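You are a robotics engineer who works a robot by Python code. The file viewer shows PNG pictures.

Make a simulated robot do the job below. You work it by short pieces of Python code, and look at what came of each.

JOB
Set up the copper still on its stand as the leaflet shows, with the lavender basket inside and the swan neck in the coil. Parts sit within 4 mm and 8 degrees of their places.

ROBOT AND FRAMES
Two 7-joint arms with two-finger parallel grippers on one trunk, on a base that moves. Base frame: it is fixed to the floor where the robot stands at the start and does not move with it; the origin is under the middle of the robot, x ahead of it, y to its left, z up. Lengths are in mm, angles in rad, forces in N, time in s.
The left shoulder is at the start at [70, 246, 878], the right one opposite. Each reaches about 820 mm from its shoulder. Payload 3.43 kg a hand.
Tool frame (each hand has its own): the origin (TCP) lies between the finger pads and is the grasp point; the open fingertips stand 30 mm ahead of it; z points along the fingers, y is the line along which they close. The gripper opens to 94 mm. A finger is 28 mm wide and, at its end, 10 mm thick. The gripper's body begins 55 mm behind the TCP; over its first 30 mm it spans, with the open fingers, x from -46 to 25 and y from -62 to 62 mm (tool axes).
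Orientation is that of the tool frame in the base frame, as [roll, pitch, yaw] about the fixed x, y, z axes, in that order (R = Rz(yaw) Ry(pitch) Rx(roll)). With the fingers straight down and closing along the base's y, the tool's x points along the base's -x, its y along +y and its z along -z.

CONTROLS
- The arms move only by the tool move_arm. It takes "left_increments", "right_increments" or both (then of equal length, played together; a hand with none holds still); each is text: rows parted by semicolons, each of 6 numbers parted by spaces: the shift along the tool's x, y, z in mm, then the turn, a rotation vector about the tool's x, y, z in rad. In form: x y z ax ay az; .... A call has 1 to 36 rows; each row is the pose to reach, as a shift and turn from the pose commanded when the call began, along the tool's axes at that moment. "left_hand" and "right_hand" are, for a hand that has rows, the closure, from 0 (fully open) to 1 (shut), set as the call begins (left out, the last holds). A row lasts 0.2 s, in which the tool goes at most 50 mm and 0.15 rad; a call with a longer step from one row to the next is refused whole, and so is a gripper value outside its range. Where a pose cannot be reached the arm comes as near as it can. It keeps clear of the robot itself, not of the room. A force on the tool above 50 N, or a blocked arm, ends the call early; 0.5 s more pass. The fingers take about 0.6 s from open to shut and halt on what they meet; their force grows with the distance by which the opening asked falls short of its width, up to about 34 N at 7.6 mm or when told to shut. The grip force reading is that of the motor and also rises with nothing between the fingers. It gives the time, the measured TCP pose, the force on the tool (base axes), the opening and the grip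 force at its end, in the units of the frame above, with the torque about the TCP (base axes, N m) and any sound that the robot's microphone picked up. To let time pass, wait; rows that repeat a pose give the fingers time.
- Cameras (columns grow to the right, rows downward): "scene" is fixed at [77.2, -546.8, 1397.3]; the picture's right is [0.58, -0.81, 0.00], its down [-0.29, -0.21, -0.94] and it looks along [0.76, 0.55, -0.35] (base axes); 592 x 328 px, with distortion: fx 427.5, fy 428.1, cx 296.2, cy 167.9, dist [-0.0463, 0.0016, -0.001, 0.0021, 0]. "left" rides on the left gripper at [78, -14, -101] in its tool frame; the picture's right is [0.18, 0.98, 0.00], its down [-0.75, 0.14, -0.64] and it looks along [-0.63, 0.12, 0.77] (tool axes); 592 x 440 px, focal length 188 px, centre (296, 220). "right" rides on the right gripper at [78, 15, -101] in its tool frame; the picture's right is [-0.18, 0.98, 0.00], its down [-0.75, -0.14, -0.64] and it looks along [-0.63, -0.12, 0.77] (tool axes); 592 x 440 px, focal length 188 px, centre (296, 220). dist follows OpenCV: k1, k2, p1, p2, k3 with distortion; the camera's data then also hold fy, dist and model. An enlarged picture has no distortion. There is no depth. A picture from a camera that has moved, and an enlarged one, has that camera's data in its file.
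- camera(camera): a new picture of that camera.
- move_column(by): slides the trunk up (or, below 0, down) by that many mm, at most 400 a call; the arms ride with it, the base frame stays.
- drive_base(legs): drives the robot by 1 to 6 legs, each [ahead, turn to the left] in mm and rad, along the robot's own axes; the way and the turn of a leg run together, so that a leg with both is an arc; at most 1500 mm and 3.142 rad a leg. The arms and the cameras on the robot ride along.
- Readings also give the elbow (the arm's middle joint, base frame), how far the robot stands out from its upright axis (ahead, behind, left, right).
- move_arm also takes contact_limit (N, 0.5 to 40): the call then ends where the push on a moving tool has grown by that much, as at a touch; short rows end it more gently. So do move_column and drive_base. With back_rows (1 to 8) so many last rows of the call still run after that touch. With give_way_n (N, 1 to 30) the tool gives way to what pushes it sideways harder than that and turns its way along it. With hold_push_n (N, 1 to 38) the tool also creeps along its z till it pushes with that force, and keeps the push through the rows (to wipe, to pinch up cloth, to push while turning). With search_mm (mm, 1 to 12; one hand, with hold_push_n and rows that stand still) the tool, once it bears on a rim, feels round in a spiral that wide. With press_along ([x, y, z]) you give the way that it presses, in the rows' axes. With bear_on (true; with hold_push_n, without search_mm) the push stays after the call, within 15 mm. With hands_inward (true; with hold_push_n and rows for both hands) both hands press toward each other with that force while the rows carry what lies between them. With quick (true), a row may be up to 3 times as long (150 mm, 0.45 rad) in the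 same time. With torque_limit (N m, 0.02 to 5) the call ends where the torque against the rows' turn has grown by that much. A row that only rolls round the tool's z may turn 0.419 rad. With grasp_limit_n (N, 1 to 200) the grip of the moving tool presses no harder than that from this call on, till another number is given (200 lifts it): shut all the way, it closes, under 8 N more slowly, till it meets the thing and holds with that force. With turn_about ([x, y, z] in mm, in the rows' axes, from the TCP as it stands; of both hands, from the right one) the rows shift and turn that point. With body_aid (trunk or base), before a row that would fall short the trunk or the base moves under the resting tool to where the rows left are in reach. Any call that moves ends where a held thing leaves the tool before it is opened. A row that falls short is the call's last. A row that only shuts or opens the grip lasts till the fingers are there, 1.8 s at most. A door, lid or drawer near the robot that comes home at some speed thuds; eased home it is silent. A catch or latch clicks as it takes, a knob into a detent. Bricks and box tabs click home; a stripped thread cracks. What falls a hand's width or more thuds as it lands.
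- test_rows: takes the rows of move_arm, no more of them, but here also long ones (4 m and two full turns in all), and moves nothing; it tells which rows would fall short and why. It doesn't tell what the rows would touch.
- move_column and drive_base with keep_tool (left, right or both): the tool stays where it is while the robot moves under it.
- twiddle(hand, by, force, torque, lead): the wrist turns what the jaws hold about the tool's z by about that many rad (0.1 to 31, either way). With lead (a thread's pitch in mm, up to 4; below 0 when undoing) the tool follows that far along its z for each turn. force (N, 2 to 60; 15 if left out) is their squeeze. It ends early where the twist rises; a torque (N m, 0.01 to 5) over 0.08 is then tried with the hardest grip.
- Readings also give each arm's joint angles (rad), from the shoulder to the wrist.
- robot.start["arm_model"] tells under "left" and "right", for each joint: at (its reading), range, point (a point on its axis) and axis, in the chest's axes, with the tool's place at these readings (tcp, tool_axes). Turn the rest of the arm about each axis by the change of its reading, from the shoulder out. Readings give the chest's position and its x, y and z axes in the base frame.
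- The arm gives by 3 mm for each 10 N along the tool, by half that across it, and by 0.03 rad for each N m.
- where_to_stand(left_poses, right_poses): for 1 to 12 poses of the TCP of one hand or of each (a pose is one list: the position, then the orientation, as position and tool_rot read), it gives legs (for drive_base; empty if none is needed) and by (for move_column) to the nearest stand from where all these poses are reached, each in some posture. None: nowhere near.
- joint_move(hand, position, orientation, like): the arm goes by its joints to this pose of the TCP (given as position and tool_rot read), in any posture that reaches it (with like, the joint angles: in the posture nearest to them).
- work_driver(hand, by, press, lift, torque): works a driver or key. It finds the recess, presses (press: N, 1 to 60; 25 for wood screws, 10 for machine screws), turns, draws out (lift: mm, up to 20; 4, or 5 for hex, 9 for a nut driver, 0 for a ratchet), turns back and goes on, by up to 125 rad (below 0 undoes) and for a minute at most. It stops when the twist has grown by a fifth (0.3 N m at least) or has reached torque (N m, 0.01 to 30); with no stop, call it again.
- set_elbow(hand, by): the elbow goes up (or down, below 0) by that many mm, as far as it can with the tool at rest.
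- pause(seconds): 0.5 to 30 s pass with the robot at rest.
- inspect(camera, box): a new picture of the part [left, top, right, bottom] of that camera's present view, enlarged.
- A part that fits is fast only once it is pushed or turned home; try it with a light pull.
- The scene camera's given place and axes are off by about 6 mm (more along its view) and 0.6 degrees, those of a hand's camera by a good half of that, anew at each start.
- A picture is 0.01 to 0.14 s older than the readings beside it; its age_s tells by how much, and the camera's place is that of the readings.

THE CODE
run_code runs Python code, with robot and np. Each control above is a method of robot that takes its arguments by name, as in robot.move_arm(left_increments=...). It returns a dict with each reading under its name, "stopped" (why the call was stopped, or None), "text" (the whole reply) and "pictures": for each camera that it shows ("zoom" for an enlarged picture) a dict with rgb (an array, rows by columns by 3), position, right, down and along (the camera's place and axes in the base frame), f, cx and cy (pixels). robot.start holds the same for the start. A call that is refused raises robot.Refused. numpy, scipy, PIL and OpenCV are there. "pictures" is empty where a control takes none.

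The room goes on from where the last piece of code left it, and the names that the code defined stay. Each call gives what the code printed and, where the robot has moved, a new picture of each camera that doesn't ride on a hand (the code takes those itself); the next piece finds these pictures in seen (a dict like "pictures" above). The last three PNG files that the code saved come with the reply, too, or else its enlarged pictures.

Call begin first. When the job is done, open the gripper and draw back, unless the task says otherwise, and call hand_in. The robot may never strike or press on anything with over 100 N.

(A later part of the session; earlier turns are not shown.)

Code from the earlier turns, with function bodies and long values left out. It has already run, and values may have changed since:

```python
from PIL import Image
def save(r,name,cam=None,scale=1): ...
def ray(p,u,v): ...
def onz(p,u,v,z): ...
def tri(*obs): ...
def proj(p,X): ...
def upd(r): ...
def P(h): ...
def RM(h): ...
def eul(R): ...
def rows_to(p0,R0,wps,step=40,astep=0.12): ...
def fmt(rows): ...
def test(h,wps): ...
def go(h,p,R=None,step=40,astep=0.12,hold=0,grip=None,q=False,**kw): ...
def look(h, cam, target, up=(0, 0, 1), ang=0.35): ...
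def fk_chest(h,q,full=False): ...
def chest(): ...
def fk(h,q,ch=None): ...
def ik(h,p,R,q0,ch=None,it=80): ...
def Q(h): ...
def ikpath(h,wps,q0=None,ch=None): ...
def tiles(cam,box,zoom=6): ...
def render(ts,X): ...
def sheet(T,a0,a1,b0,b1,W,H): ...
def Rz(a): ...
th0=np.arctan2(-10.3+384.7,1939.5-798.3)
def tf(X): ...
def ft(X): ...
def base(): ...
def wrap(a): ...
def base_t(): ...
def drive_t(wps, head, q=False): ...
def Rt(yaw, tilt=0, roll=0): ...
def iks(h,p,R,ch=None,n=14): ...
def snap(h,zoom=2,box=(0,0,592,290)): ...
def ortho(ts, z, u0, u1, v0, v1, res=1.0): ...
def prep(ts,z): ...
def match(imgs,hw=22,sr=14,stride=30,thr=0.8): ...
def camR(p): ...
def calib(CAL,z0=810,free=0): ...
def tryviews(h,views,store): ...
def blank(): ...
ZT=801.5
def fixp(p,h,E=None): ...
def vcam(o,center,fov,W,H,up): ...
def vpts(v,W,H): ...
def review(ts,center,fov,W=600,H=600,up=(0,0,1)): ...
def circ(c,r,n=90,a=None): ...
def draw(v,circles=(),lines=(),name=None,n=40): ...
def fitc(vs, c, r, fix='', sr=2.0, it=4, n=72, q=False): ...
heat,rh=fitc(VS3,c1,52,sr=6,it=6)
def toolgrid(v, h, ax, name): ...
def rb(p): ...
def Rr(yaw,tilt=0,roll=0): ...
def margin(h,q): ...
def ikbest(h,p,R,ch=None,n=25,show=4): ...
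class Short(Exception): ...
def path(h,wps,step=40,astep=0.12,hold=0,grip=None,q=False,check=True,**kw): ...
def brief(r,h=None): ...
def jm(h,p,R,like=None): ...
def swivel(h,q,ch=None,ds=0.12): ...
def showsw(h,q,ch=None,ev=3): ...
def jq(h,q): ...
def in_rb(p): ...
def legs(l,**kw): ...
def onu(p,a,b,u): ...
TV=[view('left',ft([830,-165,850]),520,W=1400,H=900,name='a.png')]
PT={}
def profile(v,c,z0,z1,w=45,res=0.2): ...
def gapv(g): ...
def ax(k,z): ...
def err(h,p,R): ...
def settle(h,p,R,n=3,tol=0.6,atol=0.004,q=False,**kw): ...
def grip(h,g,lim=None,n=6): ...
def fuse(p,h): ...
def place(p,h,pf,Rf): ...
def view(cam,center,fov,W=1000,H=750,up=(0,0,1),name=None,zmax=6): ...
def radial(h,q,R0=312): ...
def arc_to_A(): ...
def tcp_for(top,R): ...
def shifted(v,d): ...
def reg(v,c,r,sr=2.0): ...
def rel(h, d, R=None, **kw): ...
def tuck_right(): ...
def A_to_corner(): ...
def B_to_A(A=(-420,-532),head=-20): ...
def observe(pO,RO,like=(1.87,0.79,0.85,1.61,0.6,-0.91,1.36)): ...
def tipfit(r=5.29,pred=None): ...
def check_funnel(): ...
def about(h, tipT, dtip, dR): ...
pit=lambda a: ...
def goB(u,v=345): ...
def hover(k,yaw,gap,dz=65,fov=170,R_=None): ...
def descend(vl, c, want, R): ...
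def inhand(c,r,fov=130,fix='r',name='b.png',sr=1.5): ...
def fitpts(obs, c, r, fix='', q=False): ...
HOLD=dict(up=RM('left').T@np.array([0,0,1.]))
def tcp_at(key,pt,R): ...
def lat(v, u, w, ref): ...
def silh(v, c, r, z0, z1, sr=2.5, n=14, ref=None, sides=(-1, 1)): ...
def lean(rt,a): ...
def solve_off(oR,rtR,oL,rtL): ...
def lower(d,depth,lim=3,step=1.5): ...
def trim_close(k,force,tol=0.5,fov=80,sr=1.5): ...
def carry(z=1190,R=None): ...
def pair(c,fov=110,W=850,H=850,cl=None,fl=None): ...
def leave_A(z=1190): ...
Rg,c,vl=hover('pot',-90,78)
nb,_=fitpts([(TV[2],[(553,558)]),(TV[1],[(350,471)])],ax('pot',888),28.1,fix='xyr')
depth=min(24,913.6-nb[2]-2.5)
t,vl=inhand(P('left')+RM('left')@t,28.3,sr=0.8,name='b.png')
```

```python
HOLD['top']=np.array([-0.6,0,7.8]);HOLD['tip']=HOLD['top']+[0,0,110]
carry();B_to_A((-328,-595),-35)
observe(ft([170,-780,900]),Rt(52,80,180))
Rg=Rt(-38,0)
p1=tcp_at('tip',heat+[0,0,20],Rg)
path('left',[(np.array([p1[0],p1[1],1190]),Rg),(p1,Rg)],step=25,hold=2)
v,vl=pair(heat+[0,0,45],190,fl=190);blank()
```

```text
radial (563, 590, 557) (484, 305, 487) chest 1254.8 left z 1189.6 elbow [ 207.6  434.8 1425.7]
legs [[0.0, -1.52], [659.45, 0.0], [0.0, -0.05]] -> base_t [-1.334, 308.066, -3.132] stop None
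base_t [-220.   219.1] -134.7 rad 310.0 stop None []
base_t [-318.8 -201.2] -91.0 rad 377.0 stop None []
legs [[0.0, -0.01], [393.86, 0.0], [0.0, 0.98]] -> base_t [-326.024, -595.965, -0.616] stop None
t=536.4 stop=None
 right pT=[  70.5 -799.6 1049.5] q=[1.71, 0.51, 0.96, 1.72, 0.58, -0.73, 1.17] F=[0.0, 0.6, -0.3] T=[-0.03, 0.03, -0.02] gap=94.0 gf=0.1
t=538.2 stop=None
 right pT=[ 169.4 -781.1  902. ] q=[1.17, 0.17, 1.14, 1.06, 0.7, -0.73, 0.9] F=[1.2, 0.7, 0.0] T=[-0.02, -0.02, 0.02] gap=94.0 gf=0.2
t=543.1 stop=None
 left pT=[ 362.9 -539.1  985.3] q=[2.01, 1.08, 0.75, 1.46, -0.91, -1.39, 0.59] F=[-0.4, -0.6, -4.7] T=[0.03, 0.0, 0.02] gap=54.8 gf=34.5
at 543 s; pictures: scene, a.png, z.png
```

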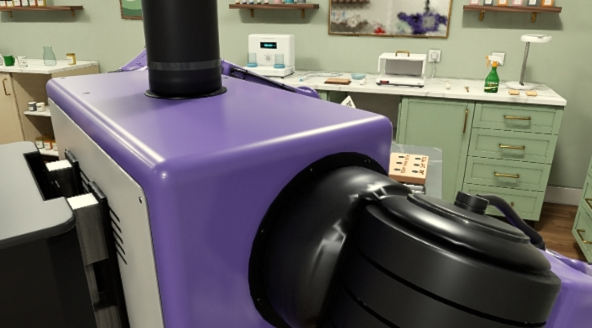

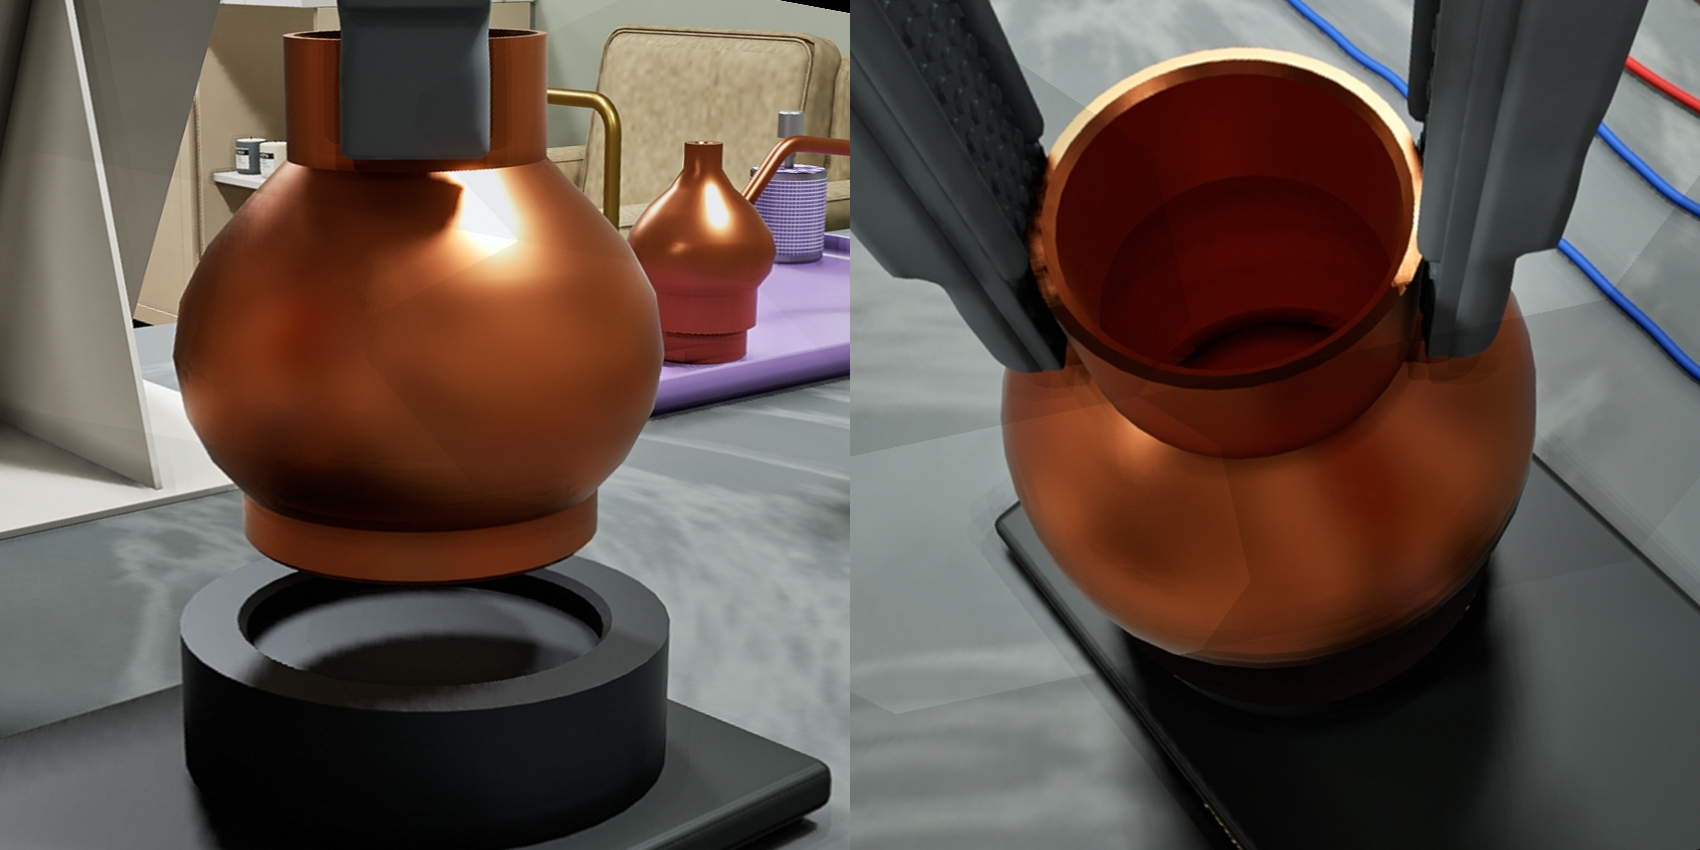

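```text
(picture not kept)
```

```python
v2=reg(v,heat,56)
m,rtR=silh(v2,heat,28.2,957,974,sr=3.5)
print([np.round(lat(v2,*p,heat)[:2],2).tolist() for p in ((244,520),(597,520),(181,630),(669,630),(283,40),(547,40))])
rtL=np.cross(rtR,[0,0,1.]);tip=vl['tp']+vl['tR']@HOLD['tip'];print(tf(tip),(tip-heat)@rtR,(tip-heat)@rtL,Rz(-th0)@vl['tR'][:,2]*1000)
p,R=about('left',HOLD['tip'],1.0*rtR-((tip-heat)@rtL)*rtL+[0,0,-15],lean(rtR,0.012))
r=go('left',p,R,step=4,contact_limit=3,hold=2)
v,vl=pair(heat+[0,0,35],170,fl=220)
v2=reg(v,heat,56);silh(v2,heat,40,856,862,sr=3);silh(v2,heat,28.2,942,958,sr=3)
tip=vl['tp']+vl['tR']@HOLD['tip'];print(tf(tip),(tip-heat)@rtR,(tip-heat)@rtL);blank()
```

```text
reg [-0.1 -0.1 -0.3]
  silh: offset at z0 -1.89, at z1 -2.24, r 27.75 rt [0.79, -0.61, 0.0]
[[-41.05, 871.6], [38.96, 871.6], [-56.22, 845.04], [56.17, 845.05], [-30.12, 978.21], [25.83, 978.21]]
[ 363.4 -539.7  868.1] -0.8110888060388124 -0.062344604434175735 [    2.7    -1.9 -1000. ]
t=544.4 stop=None
 left pT=[ 363.8 -540.5  972.3] q=[1.97, 1.05, 0.75, 1.43, -0.9, -1.36, 0.56] F=[0.0, 0.1, -3.7] T=[-0.02, -0.02, 0.02] gap=54.8 gf=33.7
  reg [ 0.1 -0.2 -0.3]
  silh: offset at z0 0.12, at z1 0.06, r 39.85 rt [0.8, -0.61, 0.0]
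  silh: offset at z0 0.60, at z1 -0.36, r 28.08 rt [0.8, -0.61, 0.0]
[ 363.9 -541.   854. ] 0.3572690487699168 0.6779044686099552
at 544 s; pictures: scene, a.png, z.png
```

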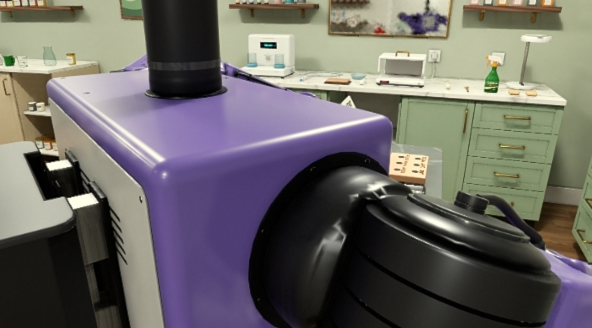

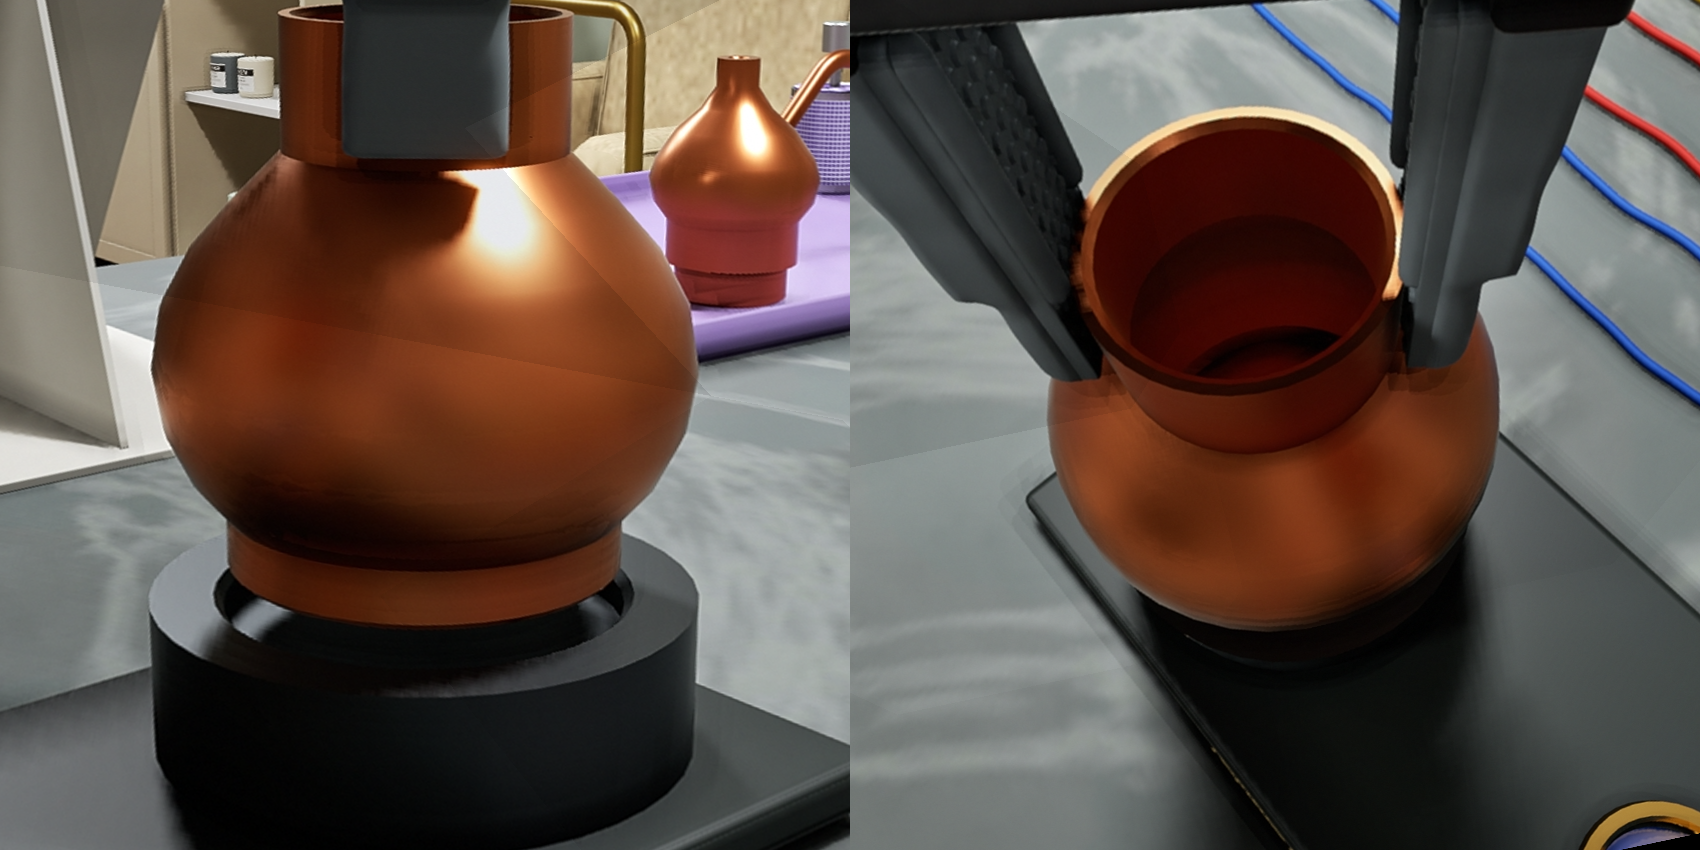

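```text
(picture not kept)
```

```python
lower(-0.4*rtL,17,lim=4,step=1.5)
print('foot z',(P('left')+RM('left')@HOLD['tip'])[2])
v=view('right',heat+[0,0,35],170,name='a.png');blank()
```

```text
t=547.5 stop=stopped in row 12 (left hand): the force on the tool changed by as much as was asked; the commanded pose now lies on the row's line, as far along as the tool got
 left pT=[ 365.1 -541.5  958.1] q=[1.93, 1.03, 0.74, 1.4, -0.9, -1.32, 0.55] F=[-0.7, 0.5, -1.1] T=[-0.04, -0.03, 0.0] gap=54.8 gf=34.4
  # stopped in row 12 (left hand): the force on the tool changed by as much as was asked; the commanded pose now lies on the row's line, as far along as the tool got
moved [  1.4  -1.  -14.1]
t=548.3 stop=None
 left pT=[ 365.2 -541.5  958.2] q=[1.93, 1.03, 0.74, 1.4, -0.9, -1.32, 0.55] F=[-1.0, 0.8, -2.2] T=[-0.05, 0.0, -0.04] gap=54.8 gf=34.0
foot z 840.4058743541473
at 548 s; pictures: scene, a.png, z.png
```

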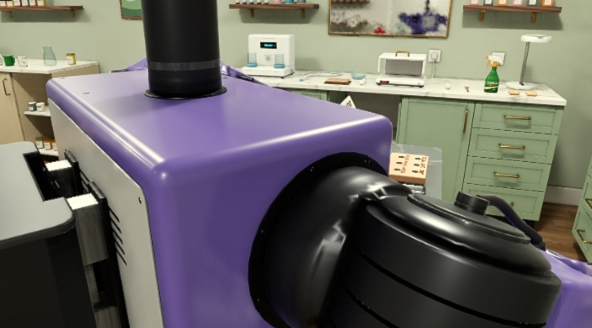

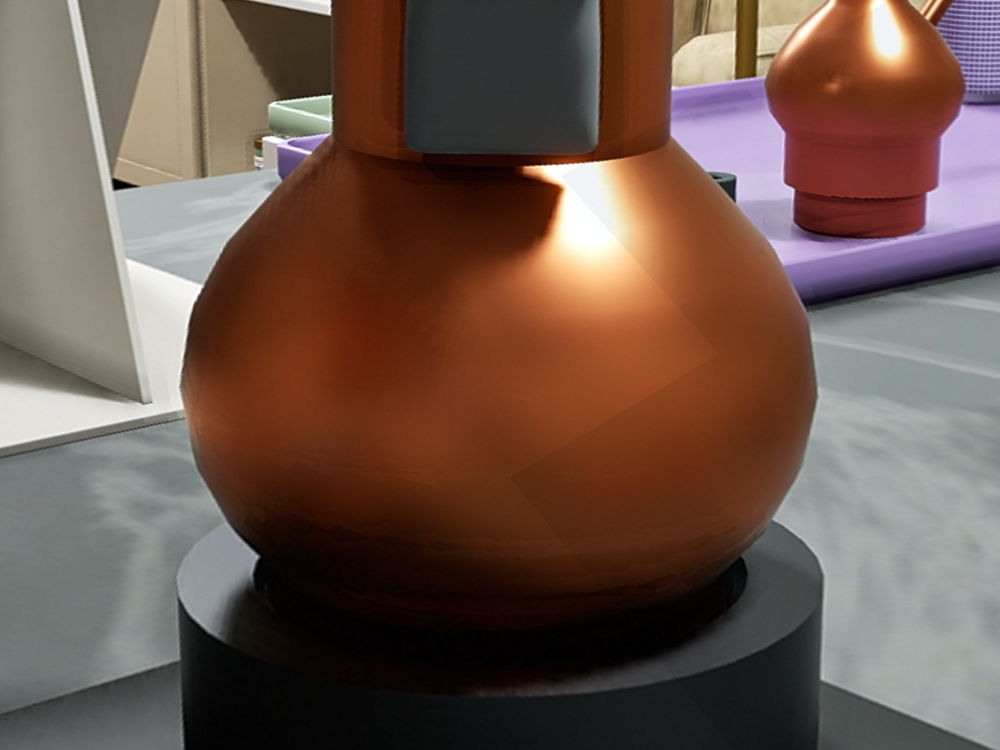

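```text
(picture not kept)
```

```python
grip('left',gapv(76),n=5)
rel('left',[0,0,80],step=8,contact_limit=4,hold=1)
go('right',ft([160,-790,930]),Rt(50,85,180),hold=1,q=True)
v=view('right',heat+[0,0,55],190,W=850,H=850);vl=view('left',heat+[0,0,70],170,up=-Rg[:,0],W=850,H=850)
v2=reg(v,heat,56);silh(v2,heat,28.2,928,947)
POT,rp=fitc([v2,vl],heat+[0,0,102],28.2,sr=1.5)
Image.fromarray(np.hstack([draw(v2,[(POT,rp)]),draw(vl,[(POT,rp)])])).save('a.png');blank()
```

```text
t=549.6 stop=None
 left pT=[ 364.5 -539.5  956.9] q=[1.93, 1.03, 0.74, 1.4, -0.9, -1.32, 0.55] F=[-0.6, -0.1, 0.1] T=[-0.03, 0.0, 0.03] gap=75.9 gf=0.0
t=553.3 stop=None
 left pT=[ 364.8 -539.7 1038.5] q=[2.15, 1.07, 0.7, 1.46, -0.8, -1.53, 0.63] F=[-1.3, 0.1, -0.3] T=[0.0, -0.01, -0.02] gap=75.9 gf=0.0
  reg [-0.2  0.4  0.5]
  silh: offset at z0 -0.50, at z1 -0.55, r 27.88 rt [0.79, -0.61, 0.0]
fit [363.95, -539.93, 951.35] r 27.96 n 131 med 0.07
at 554 s; pictures: scene, a.png, z.png
```

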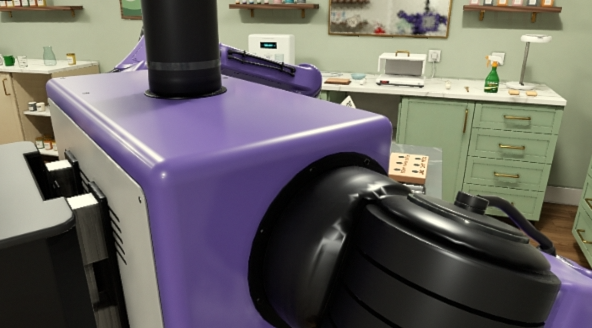

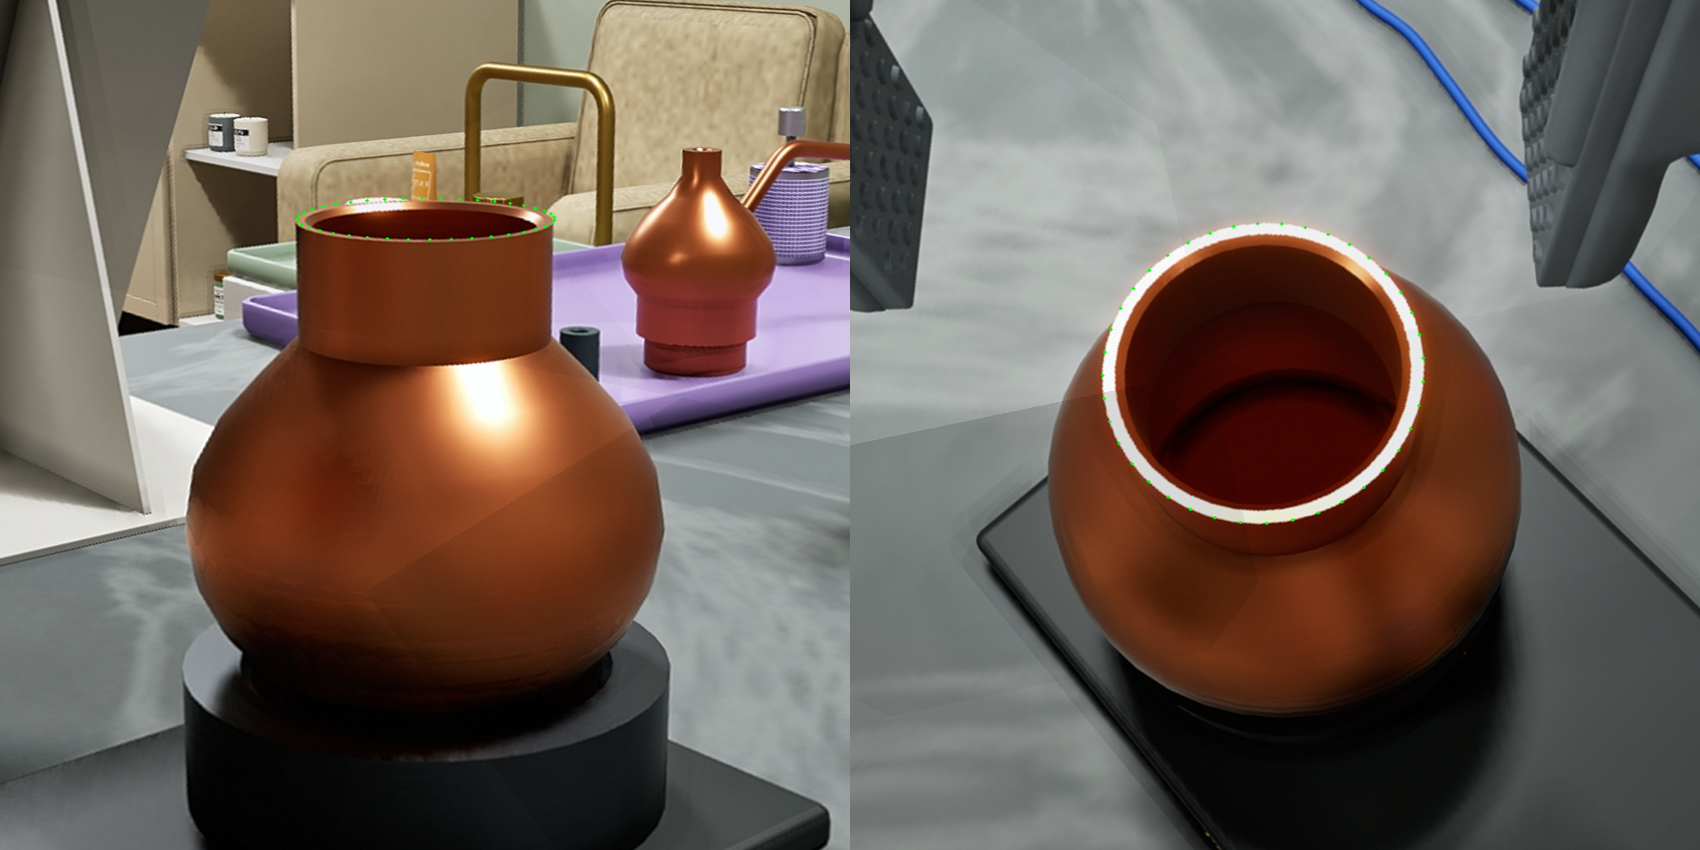

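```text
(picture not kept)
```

```python
print(tf(tri((TV[1],265,276),(TV[0],193,343),(TV[2],88,628))[0]),tf(tri((TV[1],183,97),(TV[0],48,218))[0]),tf(onz(TV[1],530,52,ZT)))
leave_A();goB(720)
PT['col']=(PT['col'][0],28.0)
Rg,c,vl=hover('col',-25,76)
```

```text
[1057.9 -196.7  806.9] [1055.3 -197.1  907.1] [1061.4 -445.2  801.5]
t=561.7 stop=None
 right pT=[-151.5 -865.2 1025.1] q=[2.78, -0.17, 0.56, 2.35, -0.06, -0.7, 1.56] F=[0.4, 0.1, 0.2] T=[-0.02, 0.0, 0.01] gap=94.0 gf=0.0
radial (564, 593, 558) (482, 298, 484) chest 1252.3 left z 1188.9 elbow [ 203.4  427.2 1435.4]
legs [[0.0, -0.98], [-396.15, 0.0], [0.0, 0.03]] -> base_t [-318.255, -200.165, -1.559] stop None
base_t [-230.8  220.4] -135.8 rad 319.0 stop None []
base_t [ -9.8 308.8] -179.8 rad 309.0 stop None []
legs [[0.0, 0.05], [-730.71, 0.0], [0.0, 1.52]] -> base_t [722.107, 348.462, -1.56] stop None
t=586.6 stop=None
 left pT=[ 985.1 -248.8  965.5] q=[1.96, 0.43, 0.57, 1.28, -0.57, -1.14, 1.87] F=[-0.5, 0.1, 0.7] T=[0.02, 0.04, 0.02] gap=75.9 gf=0.0
fit [982.91, -250.68, 900.16] r 28.0 n 58 med 0.13
fit [983.19, -250.75, 899.24] r 28.0 n 56 med 0.06
in tool [ 0.8 -2.7 65.3]
at 587 s; pictures: scene, a.png, z.png
```

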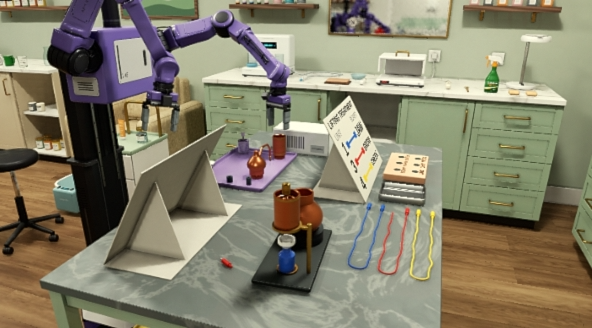

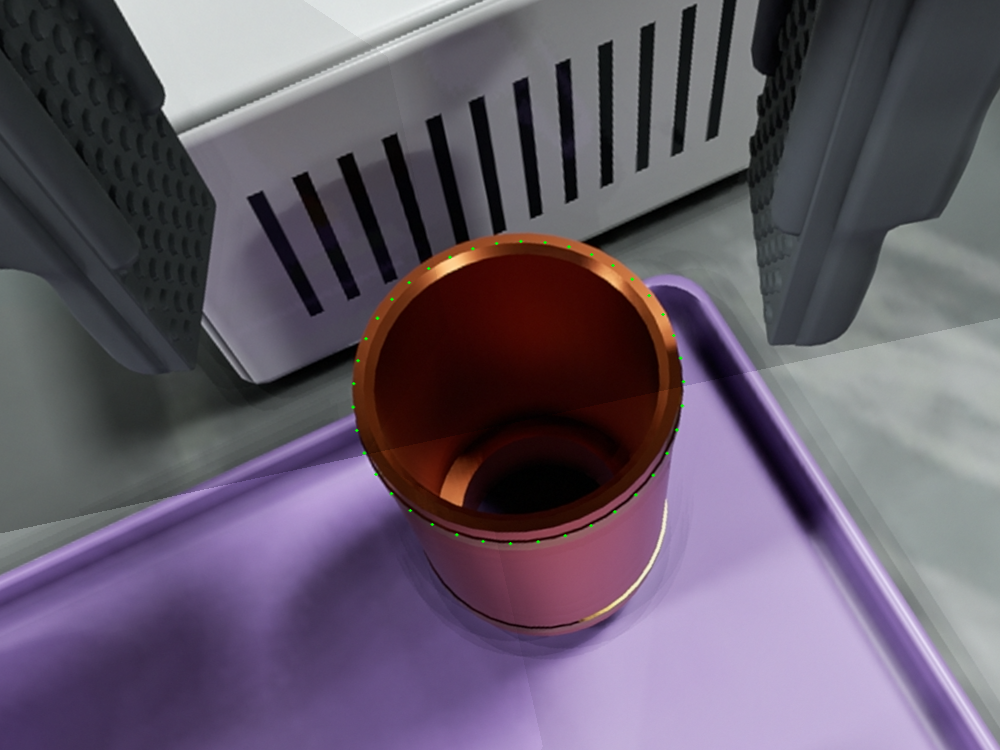

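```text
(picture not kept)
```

```python
c,r=fitpts([(vl,[(520,233),(353,395),(684,385),(510,532),(400,281),(640,281)])],c,28,fix='r')
c,r=fitc([vl],c,28,fix='r',sr=0.4);PT['col']=(c,28.0)
descend(vl,c,[0,0,1.5],Rg)
vl=view('left',c,130,up=-RM('left')[:,0]);print(vl['tR'].T@(c-vl['tp']));draw(vl,[(c,28)],name='a.png',n=60)
grip('left',1.0,28,n=8)
HOLD.clear();HOLD['top']=vl['tR'].T@(c-vl['tp'])*[1,0,1]
r_=rel('left',[0,0,45],step=5,contact_limit=6,hold=3)
top=P('left')+RM('left')@HOLD['top']
vl=view('left',top,130,up=-RM('left')[:,0]);draw(vl,[(vl['tp']+vl['tR']@HOLD['top'],28)],name='b.png',n=60);blank()
```

```text
pts fit [984.54, -251.31, 900.23] 28.0 0.32
fit [984.66, -251.22, 900.14] r 28.0 n 69 med 0.05
t=590.0 stop=None
 left pT=[ 985.7 -251.4  902. ] q=[1.8, 0.38, 0.55, 1.16, -0.58, -1.03, 1.8] F=[1.0, 0.1, -0.4] T=[-0.03, -0.02, 0.01] gap=75.9 gf=0.0
[0.8 0.  2.1]
t=592.4 stop=None
 left pT=[ 985.6 -251.3  901.7] q=[1.8, 0.38, 0.56, 1.16, -0.58, -1.03, 1.8] F=[-0.2, 0.2, -0.2] T=[0.01, 0.06, 0.02] gap=56.3 gf=27.0
t=595.0 stop=None
 left pT=[ 985.8 -250.5  946. ] q=[1.91, 0.42, 0.56, 1.25, -0.56, -1.1, 1.84] F=[0.0, 0.5, -2.4] T=[0.03, 0.01, 0.0] gap=56.3 gf=27.1
at 595 s; pictures: scene, a.png, b.png, z.png
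```

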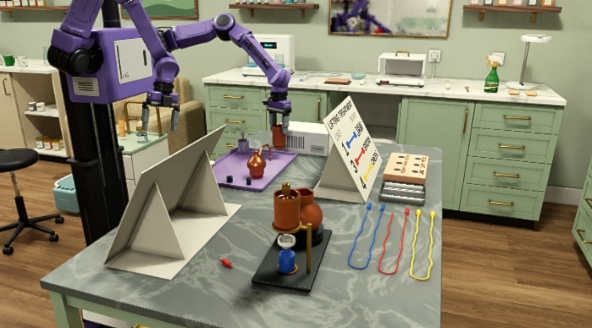

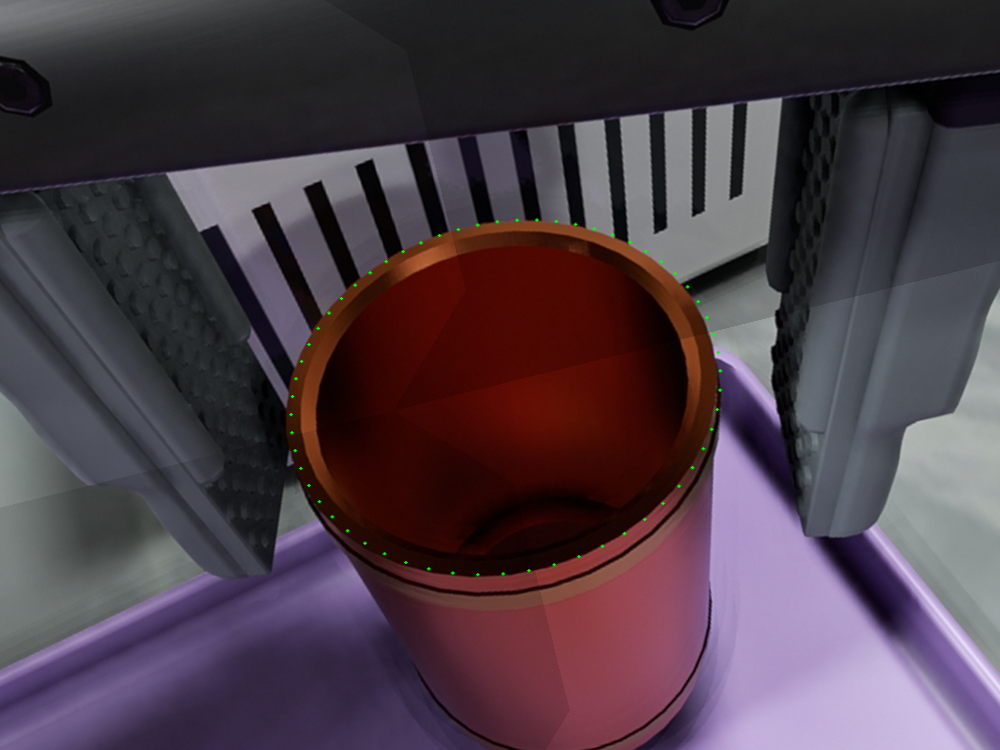

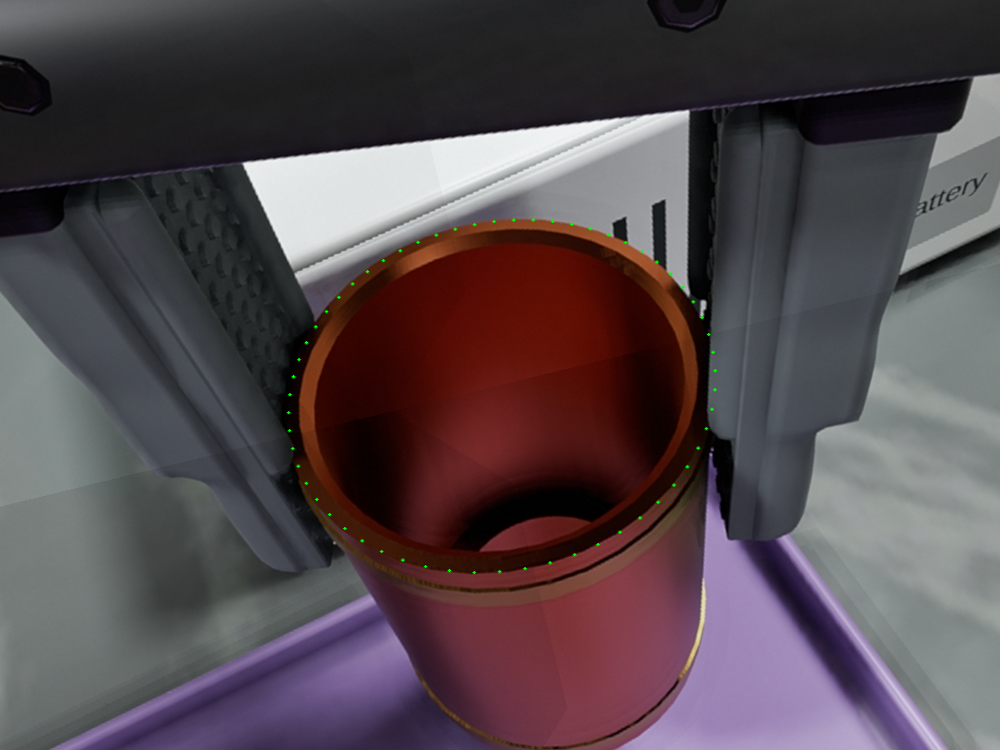

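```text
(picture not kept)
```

```python
HOLD['tip']=HOLD['top']+[0,0,96.6]
carry();B_to_A((-328,-595),-35)
observe(ft([160,-790,940]),Rt(50,88,180))
Rg=Rt(-38,0)
p1=tcp_at('tip',POT+[0,0,15],Rg)
path('left',[(np.array([p1[0],p1[1],1190]),Rg),(p1,Rg)],step=25,hold=2)
v,vl=pair(POT+[0,0,30],140,cl=POT+[0,0,15],fl=140)
v2=reg(v,POT,28,sr=1.2)
mp,rtR=silh(v2,POT,28,928,947);m,rtR=silh(v2,POT,28,995,1030,sr=3.5);m,_=silh(v2,POT,23.6,969,978,sr=3.5)
tip=vl['tp']+vl['tR']@HOLD['tip'];print(tf(tip),(tip-POT)@rtR);mL,rtL=silh(vl,POT,28,995,1030,sr=3.5);print((tip-POT)@rtL);blank()
```

```text
radial (565, 593, 559) (482, 295, 483) chest 1251.7 left z 1190.1 elbow [ 205.5  430.  1436. ]
legs [[0.0, -1.54], [722.88, 0.0], [0.0, -0.05]] -> base_t [-2.824, 302.241, -3.123] stop None
base_t [-228.   202.9] -134.7 rad 305.0 stop None []
base_t [-319.2 -218.6] -90.0 rad 387.0 stop None []
legs [[0.0, -0.02], [376.53, 0.0], [0.0, 0.98]] -> base_t [-326.217, -595.27, -0.614] stop None
t=623.7 stop=None
 right pT=[  70.6 -798.5 1050.9] q=[1.72, 0.52, 0.95, 1.72, 0.59, -0.74, 1.17] F=[-0.1, -0.9, 0.0] T=[0.0, 0.01, -0.01] gap=94.0 gf=0.0
t=625.4 stop=None
 right pT=[ 158.6 -791.3  938.7] q=[1.16, 0.29, 1.23, 1.2, 0.77, -0.76, 0.82] F=[0.0, 0.0, 0.2] T=[0.01, -0.01, 0.01] gap=94.0 gf=0.0
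t=629.7 stop=None
 left pT=[ 365.  -540.6 1063.9] q=[2.22, 1.06, 0.7, 1.47, -0.77, -1.57, 0.65] F=[-0.5, -0.1, -1.9] T=[-0.01, 0.01, -0.02] gap=56.3 gf=27.1
  reg [ 0.3 -0.2  0.2]
  silh: offset at z0 0.50, at z1 0.55, r 27.88 rt [0.79, -0.62, 0.0]
  silh: offset at z0 -0.07, at z1 -0.14, r 27.83 rt [0.79, -0.62, 0.0]
  silh: offset at z0 0.00, at z1 0.00, r 23.88 rt [0.79, -0.62, 0.0]
[ 364.1 -540.6  965. ] 0.5271186499914023
  silh: offset at z0 0.07, at z1 0.07, r 27.80 rt [-0.45, -0.89, 0.0]
0.4953186071391221
at 630 s; pictures: scene, a.png, z.png
```

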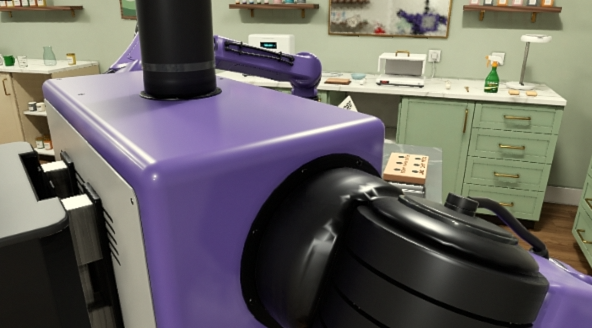

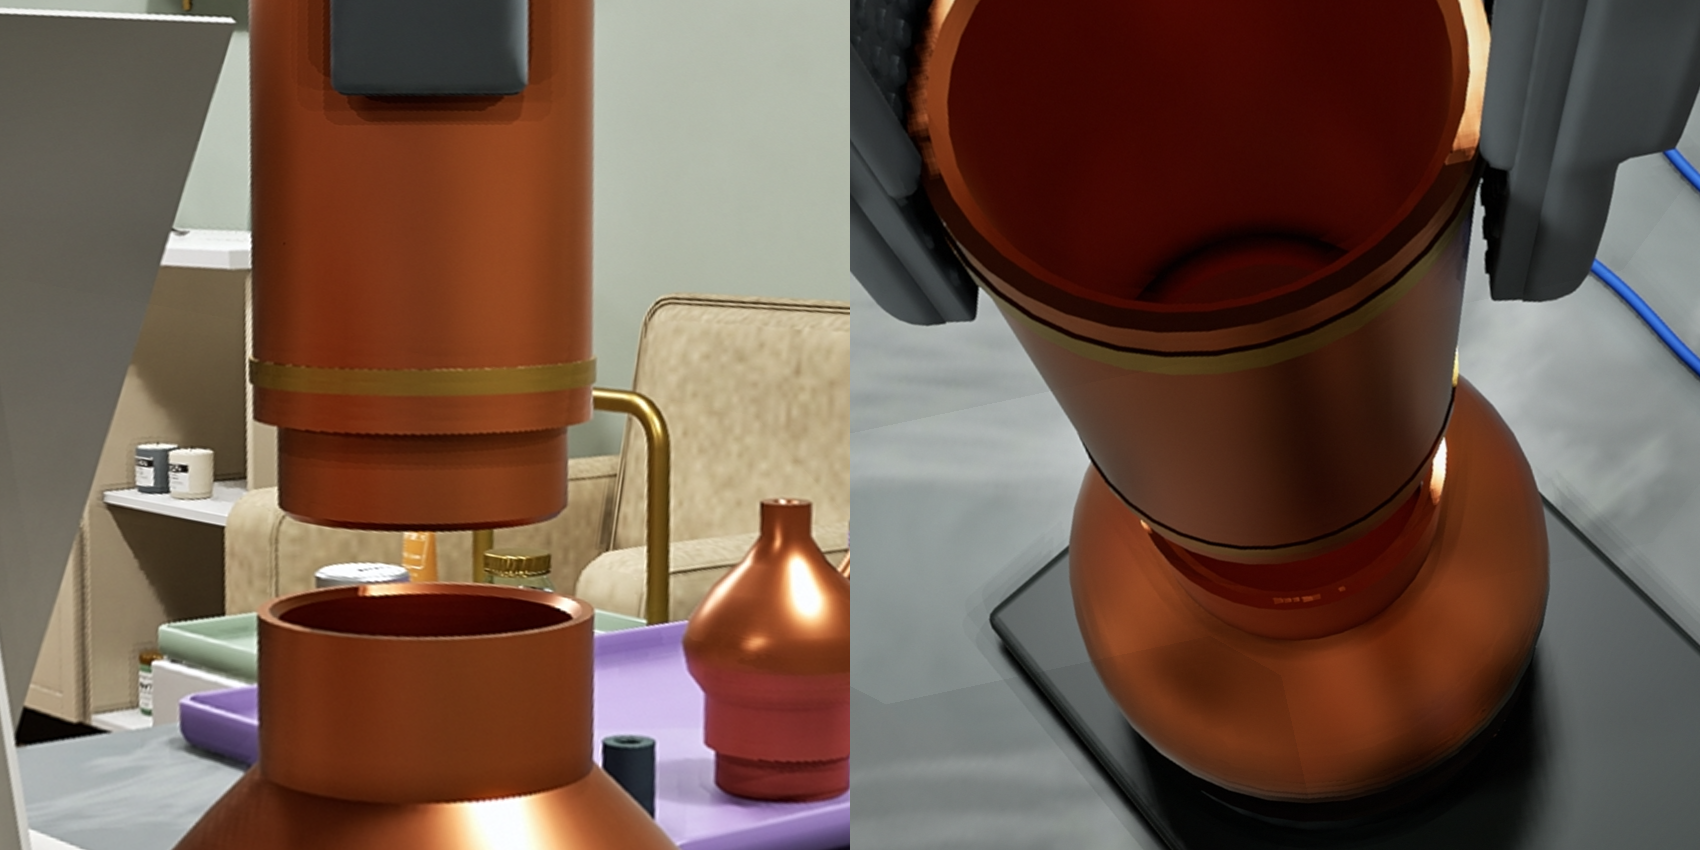

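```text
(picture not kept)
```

```python
a=[lat(vl,p[0]-850,p[1],POT)[:2] for p in ((1070,580),(1550,560))];print(a)
cb,rb_=fitc([vl],POT-[0,0,60],54.5,fix='z',sr=4,it=6)
oL=mL.mean()-(cb-POT)@rtL;print('left offset',oL)
d=-solve_off(-0.5,rtR,float(np.clip(oL,-1,1)),rtL)
r=rel('left',d+[0,0,-11],step=3,contact_limit=3,hold=2)
v,vl=pair(POT+[0,0,15],100,cl=POT+[0,0,0],fl=140)
silh(v,POT,28,928,947);silh(v,POT,23.8,958,966,sr=2.5)
mL,_=silh(vl,POT,28,985,1020,sr=3.5);cb,rb_=fitc([vl],POT-[0,0,60],54.5,fix='z',sr=4,it=6);print('left offset',mL.mean()-(cb-POT)@rtL);blank()
```

```text
[(-48.90791085450833, 905.3651362162602), (63.73652726712061, 824.9603362678404)]
fit [362.18, -539.94, 891.35] r 52.64 n 51 med 0.16
left offset -0.7248621897962509
t=631.3 stop=None
 left pT=[ 365.4 -540.8 1053.6] q=[2.19, 1.05, 0.69, 1.47, -0.78, -1.54, 0.64] F=[-0.2, 0.6, -1.5] T=[-0.01, -0.03, -0.01] gap=56.3 gf=26.9
  silh: offset at z0 0.10, at z1 0.05, r 27.88 rt [0.79, -0.62, 0.0]
  silh: offset at z0 0.50, at z1 0.50, r 23.90 rt [0.79, -0.62, 0.0]
  silh: offset at z0 -0.14, at z1 -0.14, r 27.74 rt [-0.45, -0.89, 0.0]
fit [363.48, -539.16, 891.35] r 52.99 n 46 med 0.17
left offset 0.3357714175045754
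at 631 s; pictures: scene, a.png, z.png
```

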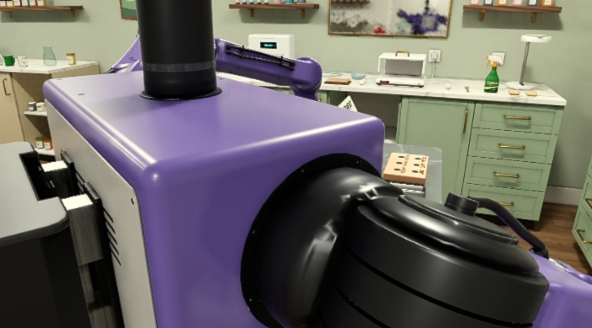

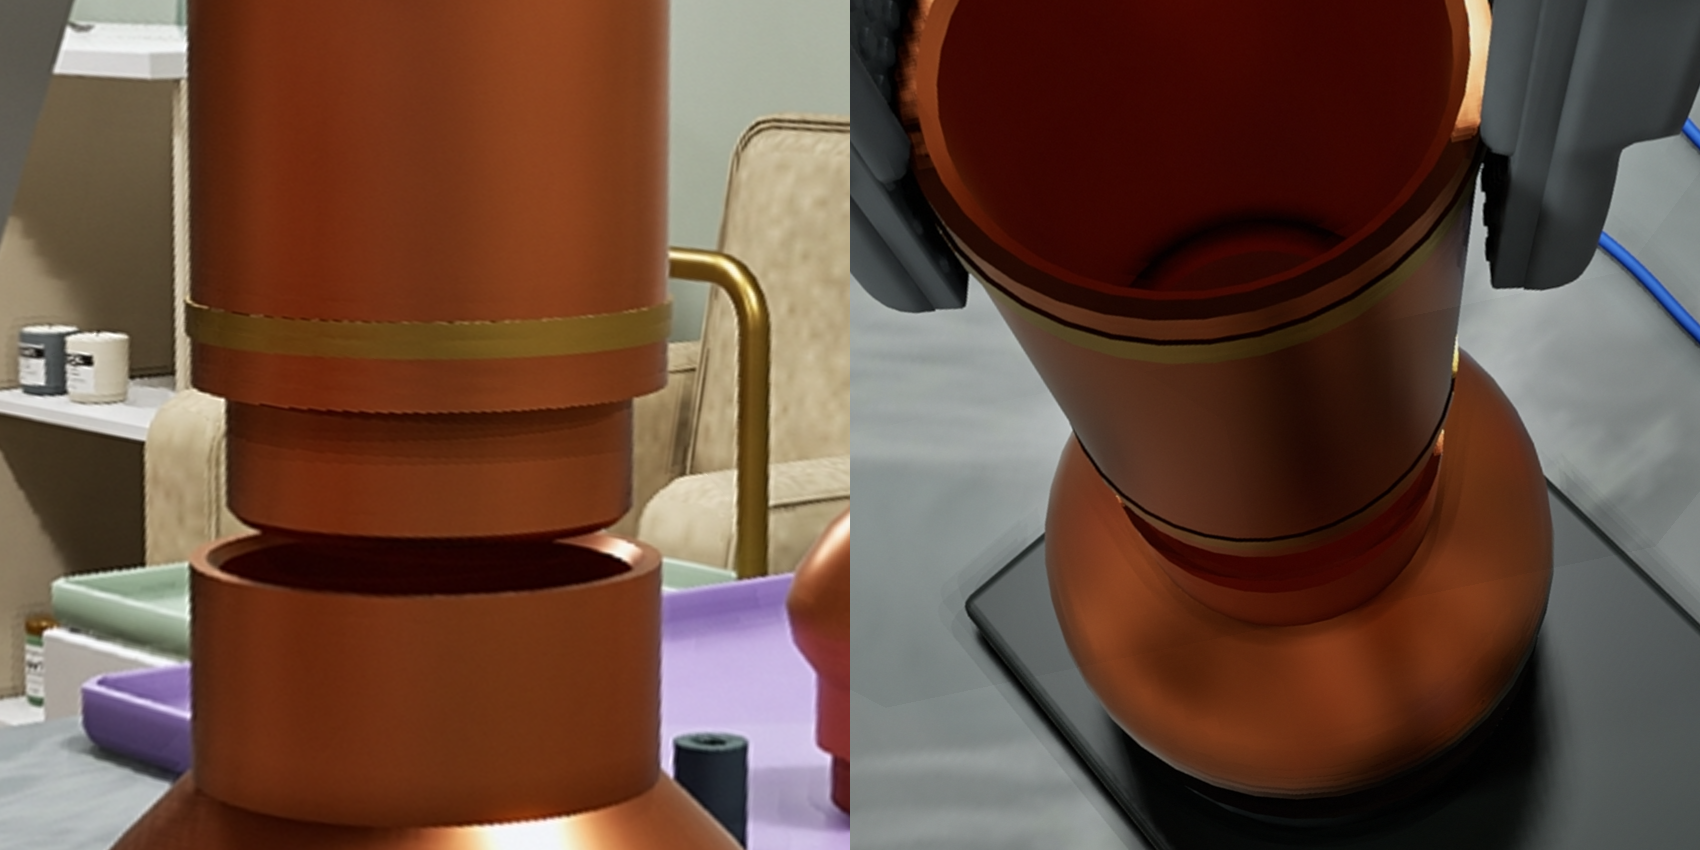

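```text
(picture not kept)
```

```python
lower(-0.4*rtR,24,lim=3.5,step=1.5)
v=view('right',POT+[0,0,15],110,name='a.png');blank()
```

```text
t=635.5 stop=stopped in row 17 (left hand): the force on the tool changed by as much as was asked; the commanded pose now lies on the row's line, as far along as the tool got
 left pT=[ 365.5 -540.5 1032.5] q=[2.15, 1.05, 0.68, 1.47, -0.81, -1.48, 0.61] F=[0.1, -0.5, -1.1] T=[0.0, 0.0, 0.02] gap=56.3 gf=27.0
  # stopped in row 17 (left hand): the force on the tool changed by as much as was asked; the commanded pose now lies on the row's line, as far along as the tool got
moved [  0.2   0.3 -21.1]
t=636.3 stop=None
 left pT=[ 365.6 -540.5 1032.5] q=[2.15, 1.04, 0.68, 1.47, -0.81, -1.48, 0.61] F=[-0.4, -0.1, -1.6] T=[0.01, 0.02, -0.04] gap=56.3 gf=27.2
at 636 s; pictures: scene, a.png, z.png
```

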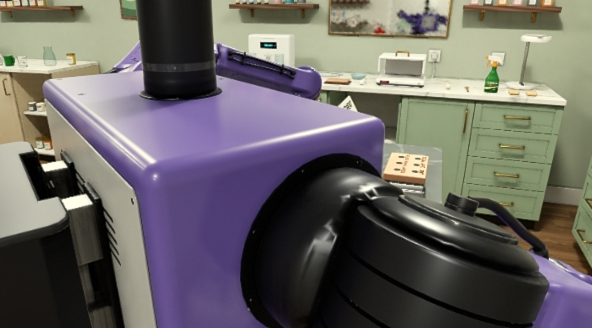

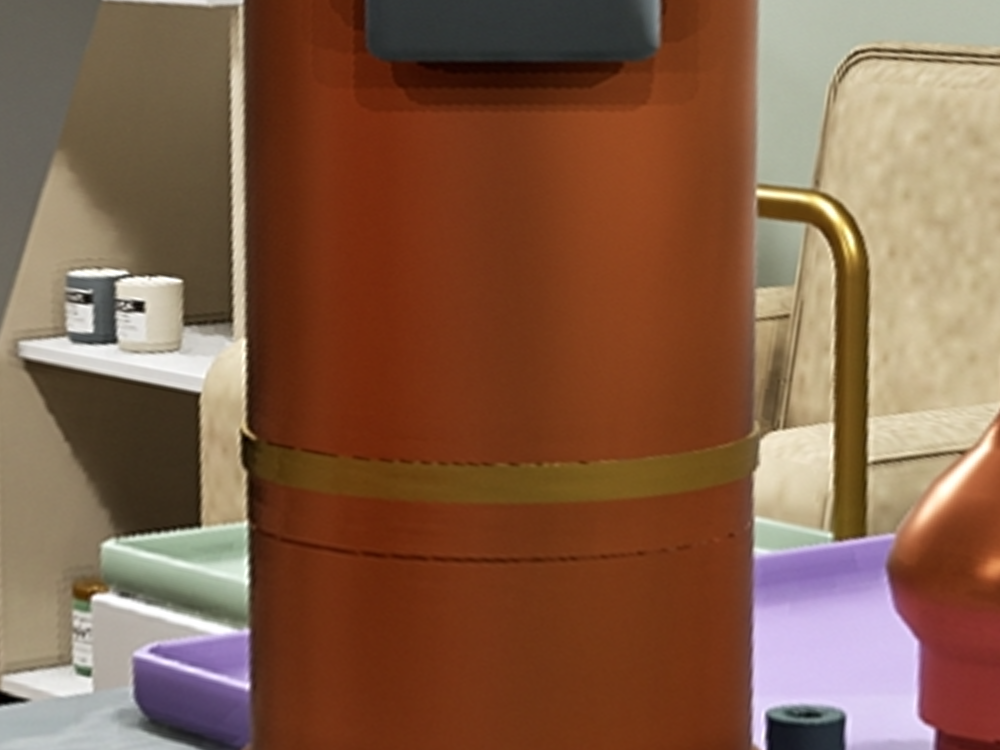

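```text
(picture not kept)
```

```python
grip('left',gapv(76),n=5)
rel('left',[0,0,75],step=8,contact_limit=4,hold=1)
go('right',ft([150,-800,1010]),Rt(50,88,180),hold=1,q=True)
go('left',P('left')+[0,0,10]-45*Rg[:,0],Rg,hold=1,q=True)
v=view('right',POT+[0,0,50],160,W=850,H=850);vl=view('left',POT+[0,0,60],110,up=-Rg[:,0],W=850,H=850)
silh(v,POT,28,928,947);silh(v,POT,28,970,1015)
COL,rp=fitc([v,vl],POT+[0,0,80],28,sr=1.0)
Image.fromarray(np.hstack([draw(v,[(COL,rp)]),draw(vl,[(COL,rp)])])).save('a.png');blank()
```

```text
t=637.6 stop=None
 left pT=[ 365.4 -540.8 1032.3] q=[2.15, 1.04, 0.68, 1.46, -0.81, -1.48, 0.61] F=[0.4, 0.6, -0.2] T=[-0.02, -0.02, 0.03] gap=76.2 gf=0.0
t=641.1 stop=None
 left pT=[ 365.5 -541.  1106.8] q=[2.32, 1.03, 0.66, 1.46, -0.68, -1.66, 0.67] F=[-0.9, 0.4, 0.4] T=[0.02, -0.02, -0.03] gap=76.2 gf=0.0
  silh: offset at z0 0.85, at z1 0.85, r 27.90 rt [0.79, -0.62, 0.0]
  silh: offset at z0 0.65, at z1 0.60, r 27.88 rt [0.79, -0.62, 0.0]
fit [364.17, -540.19, 1031.38] r 27.96 n 134 med 0.1
at 643 s; pictures: scene, a.png, z.png
```

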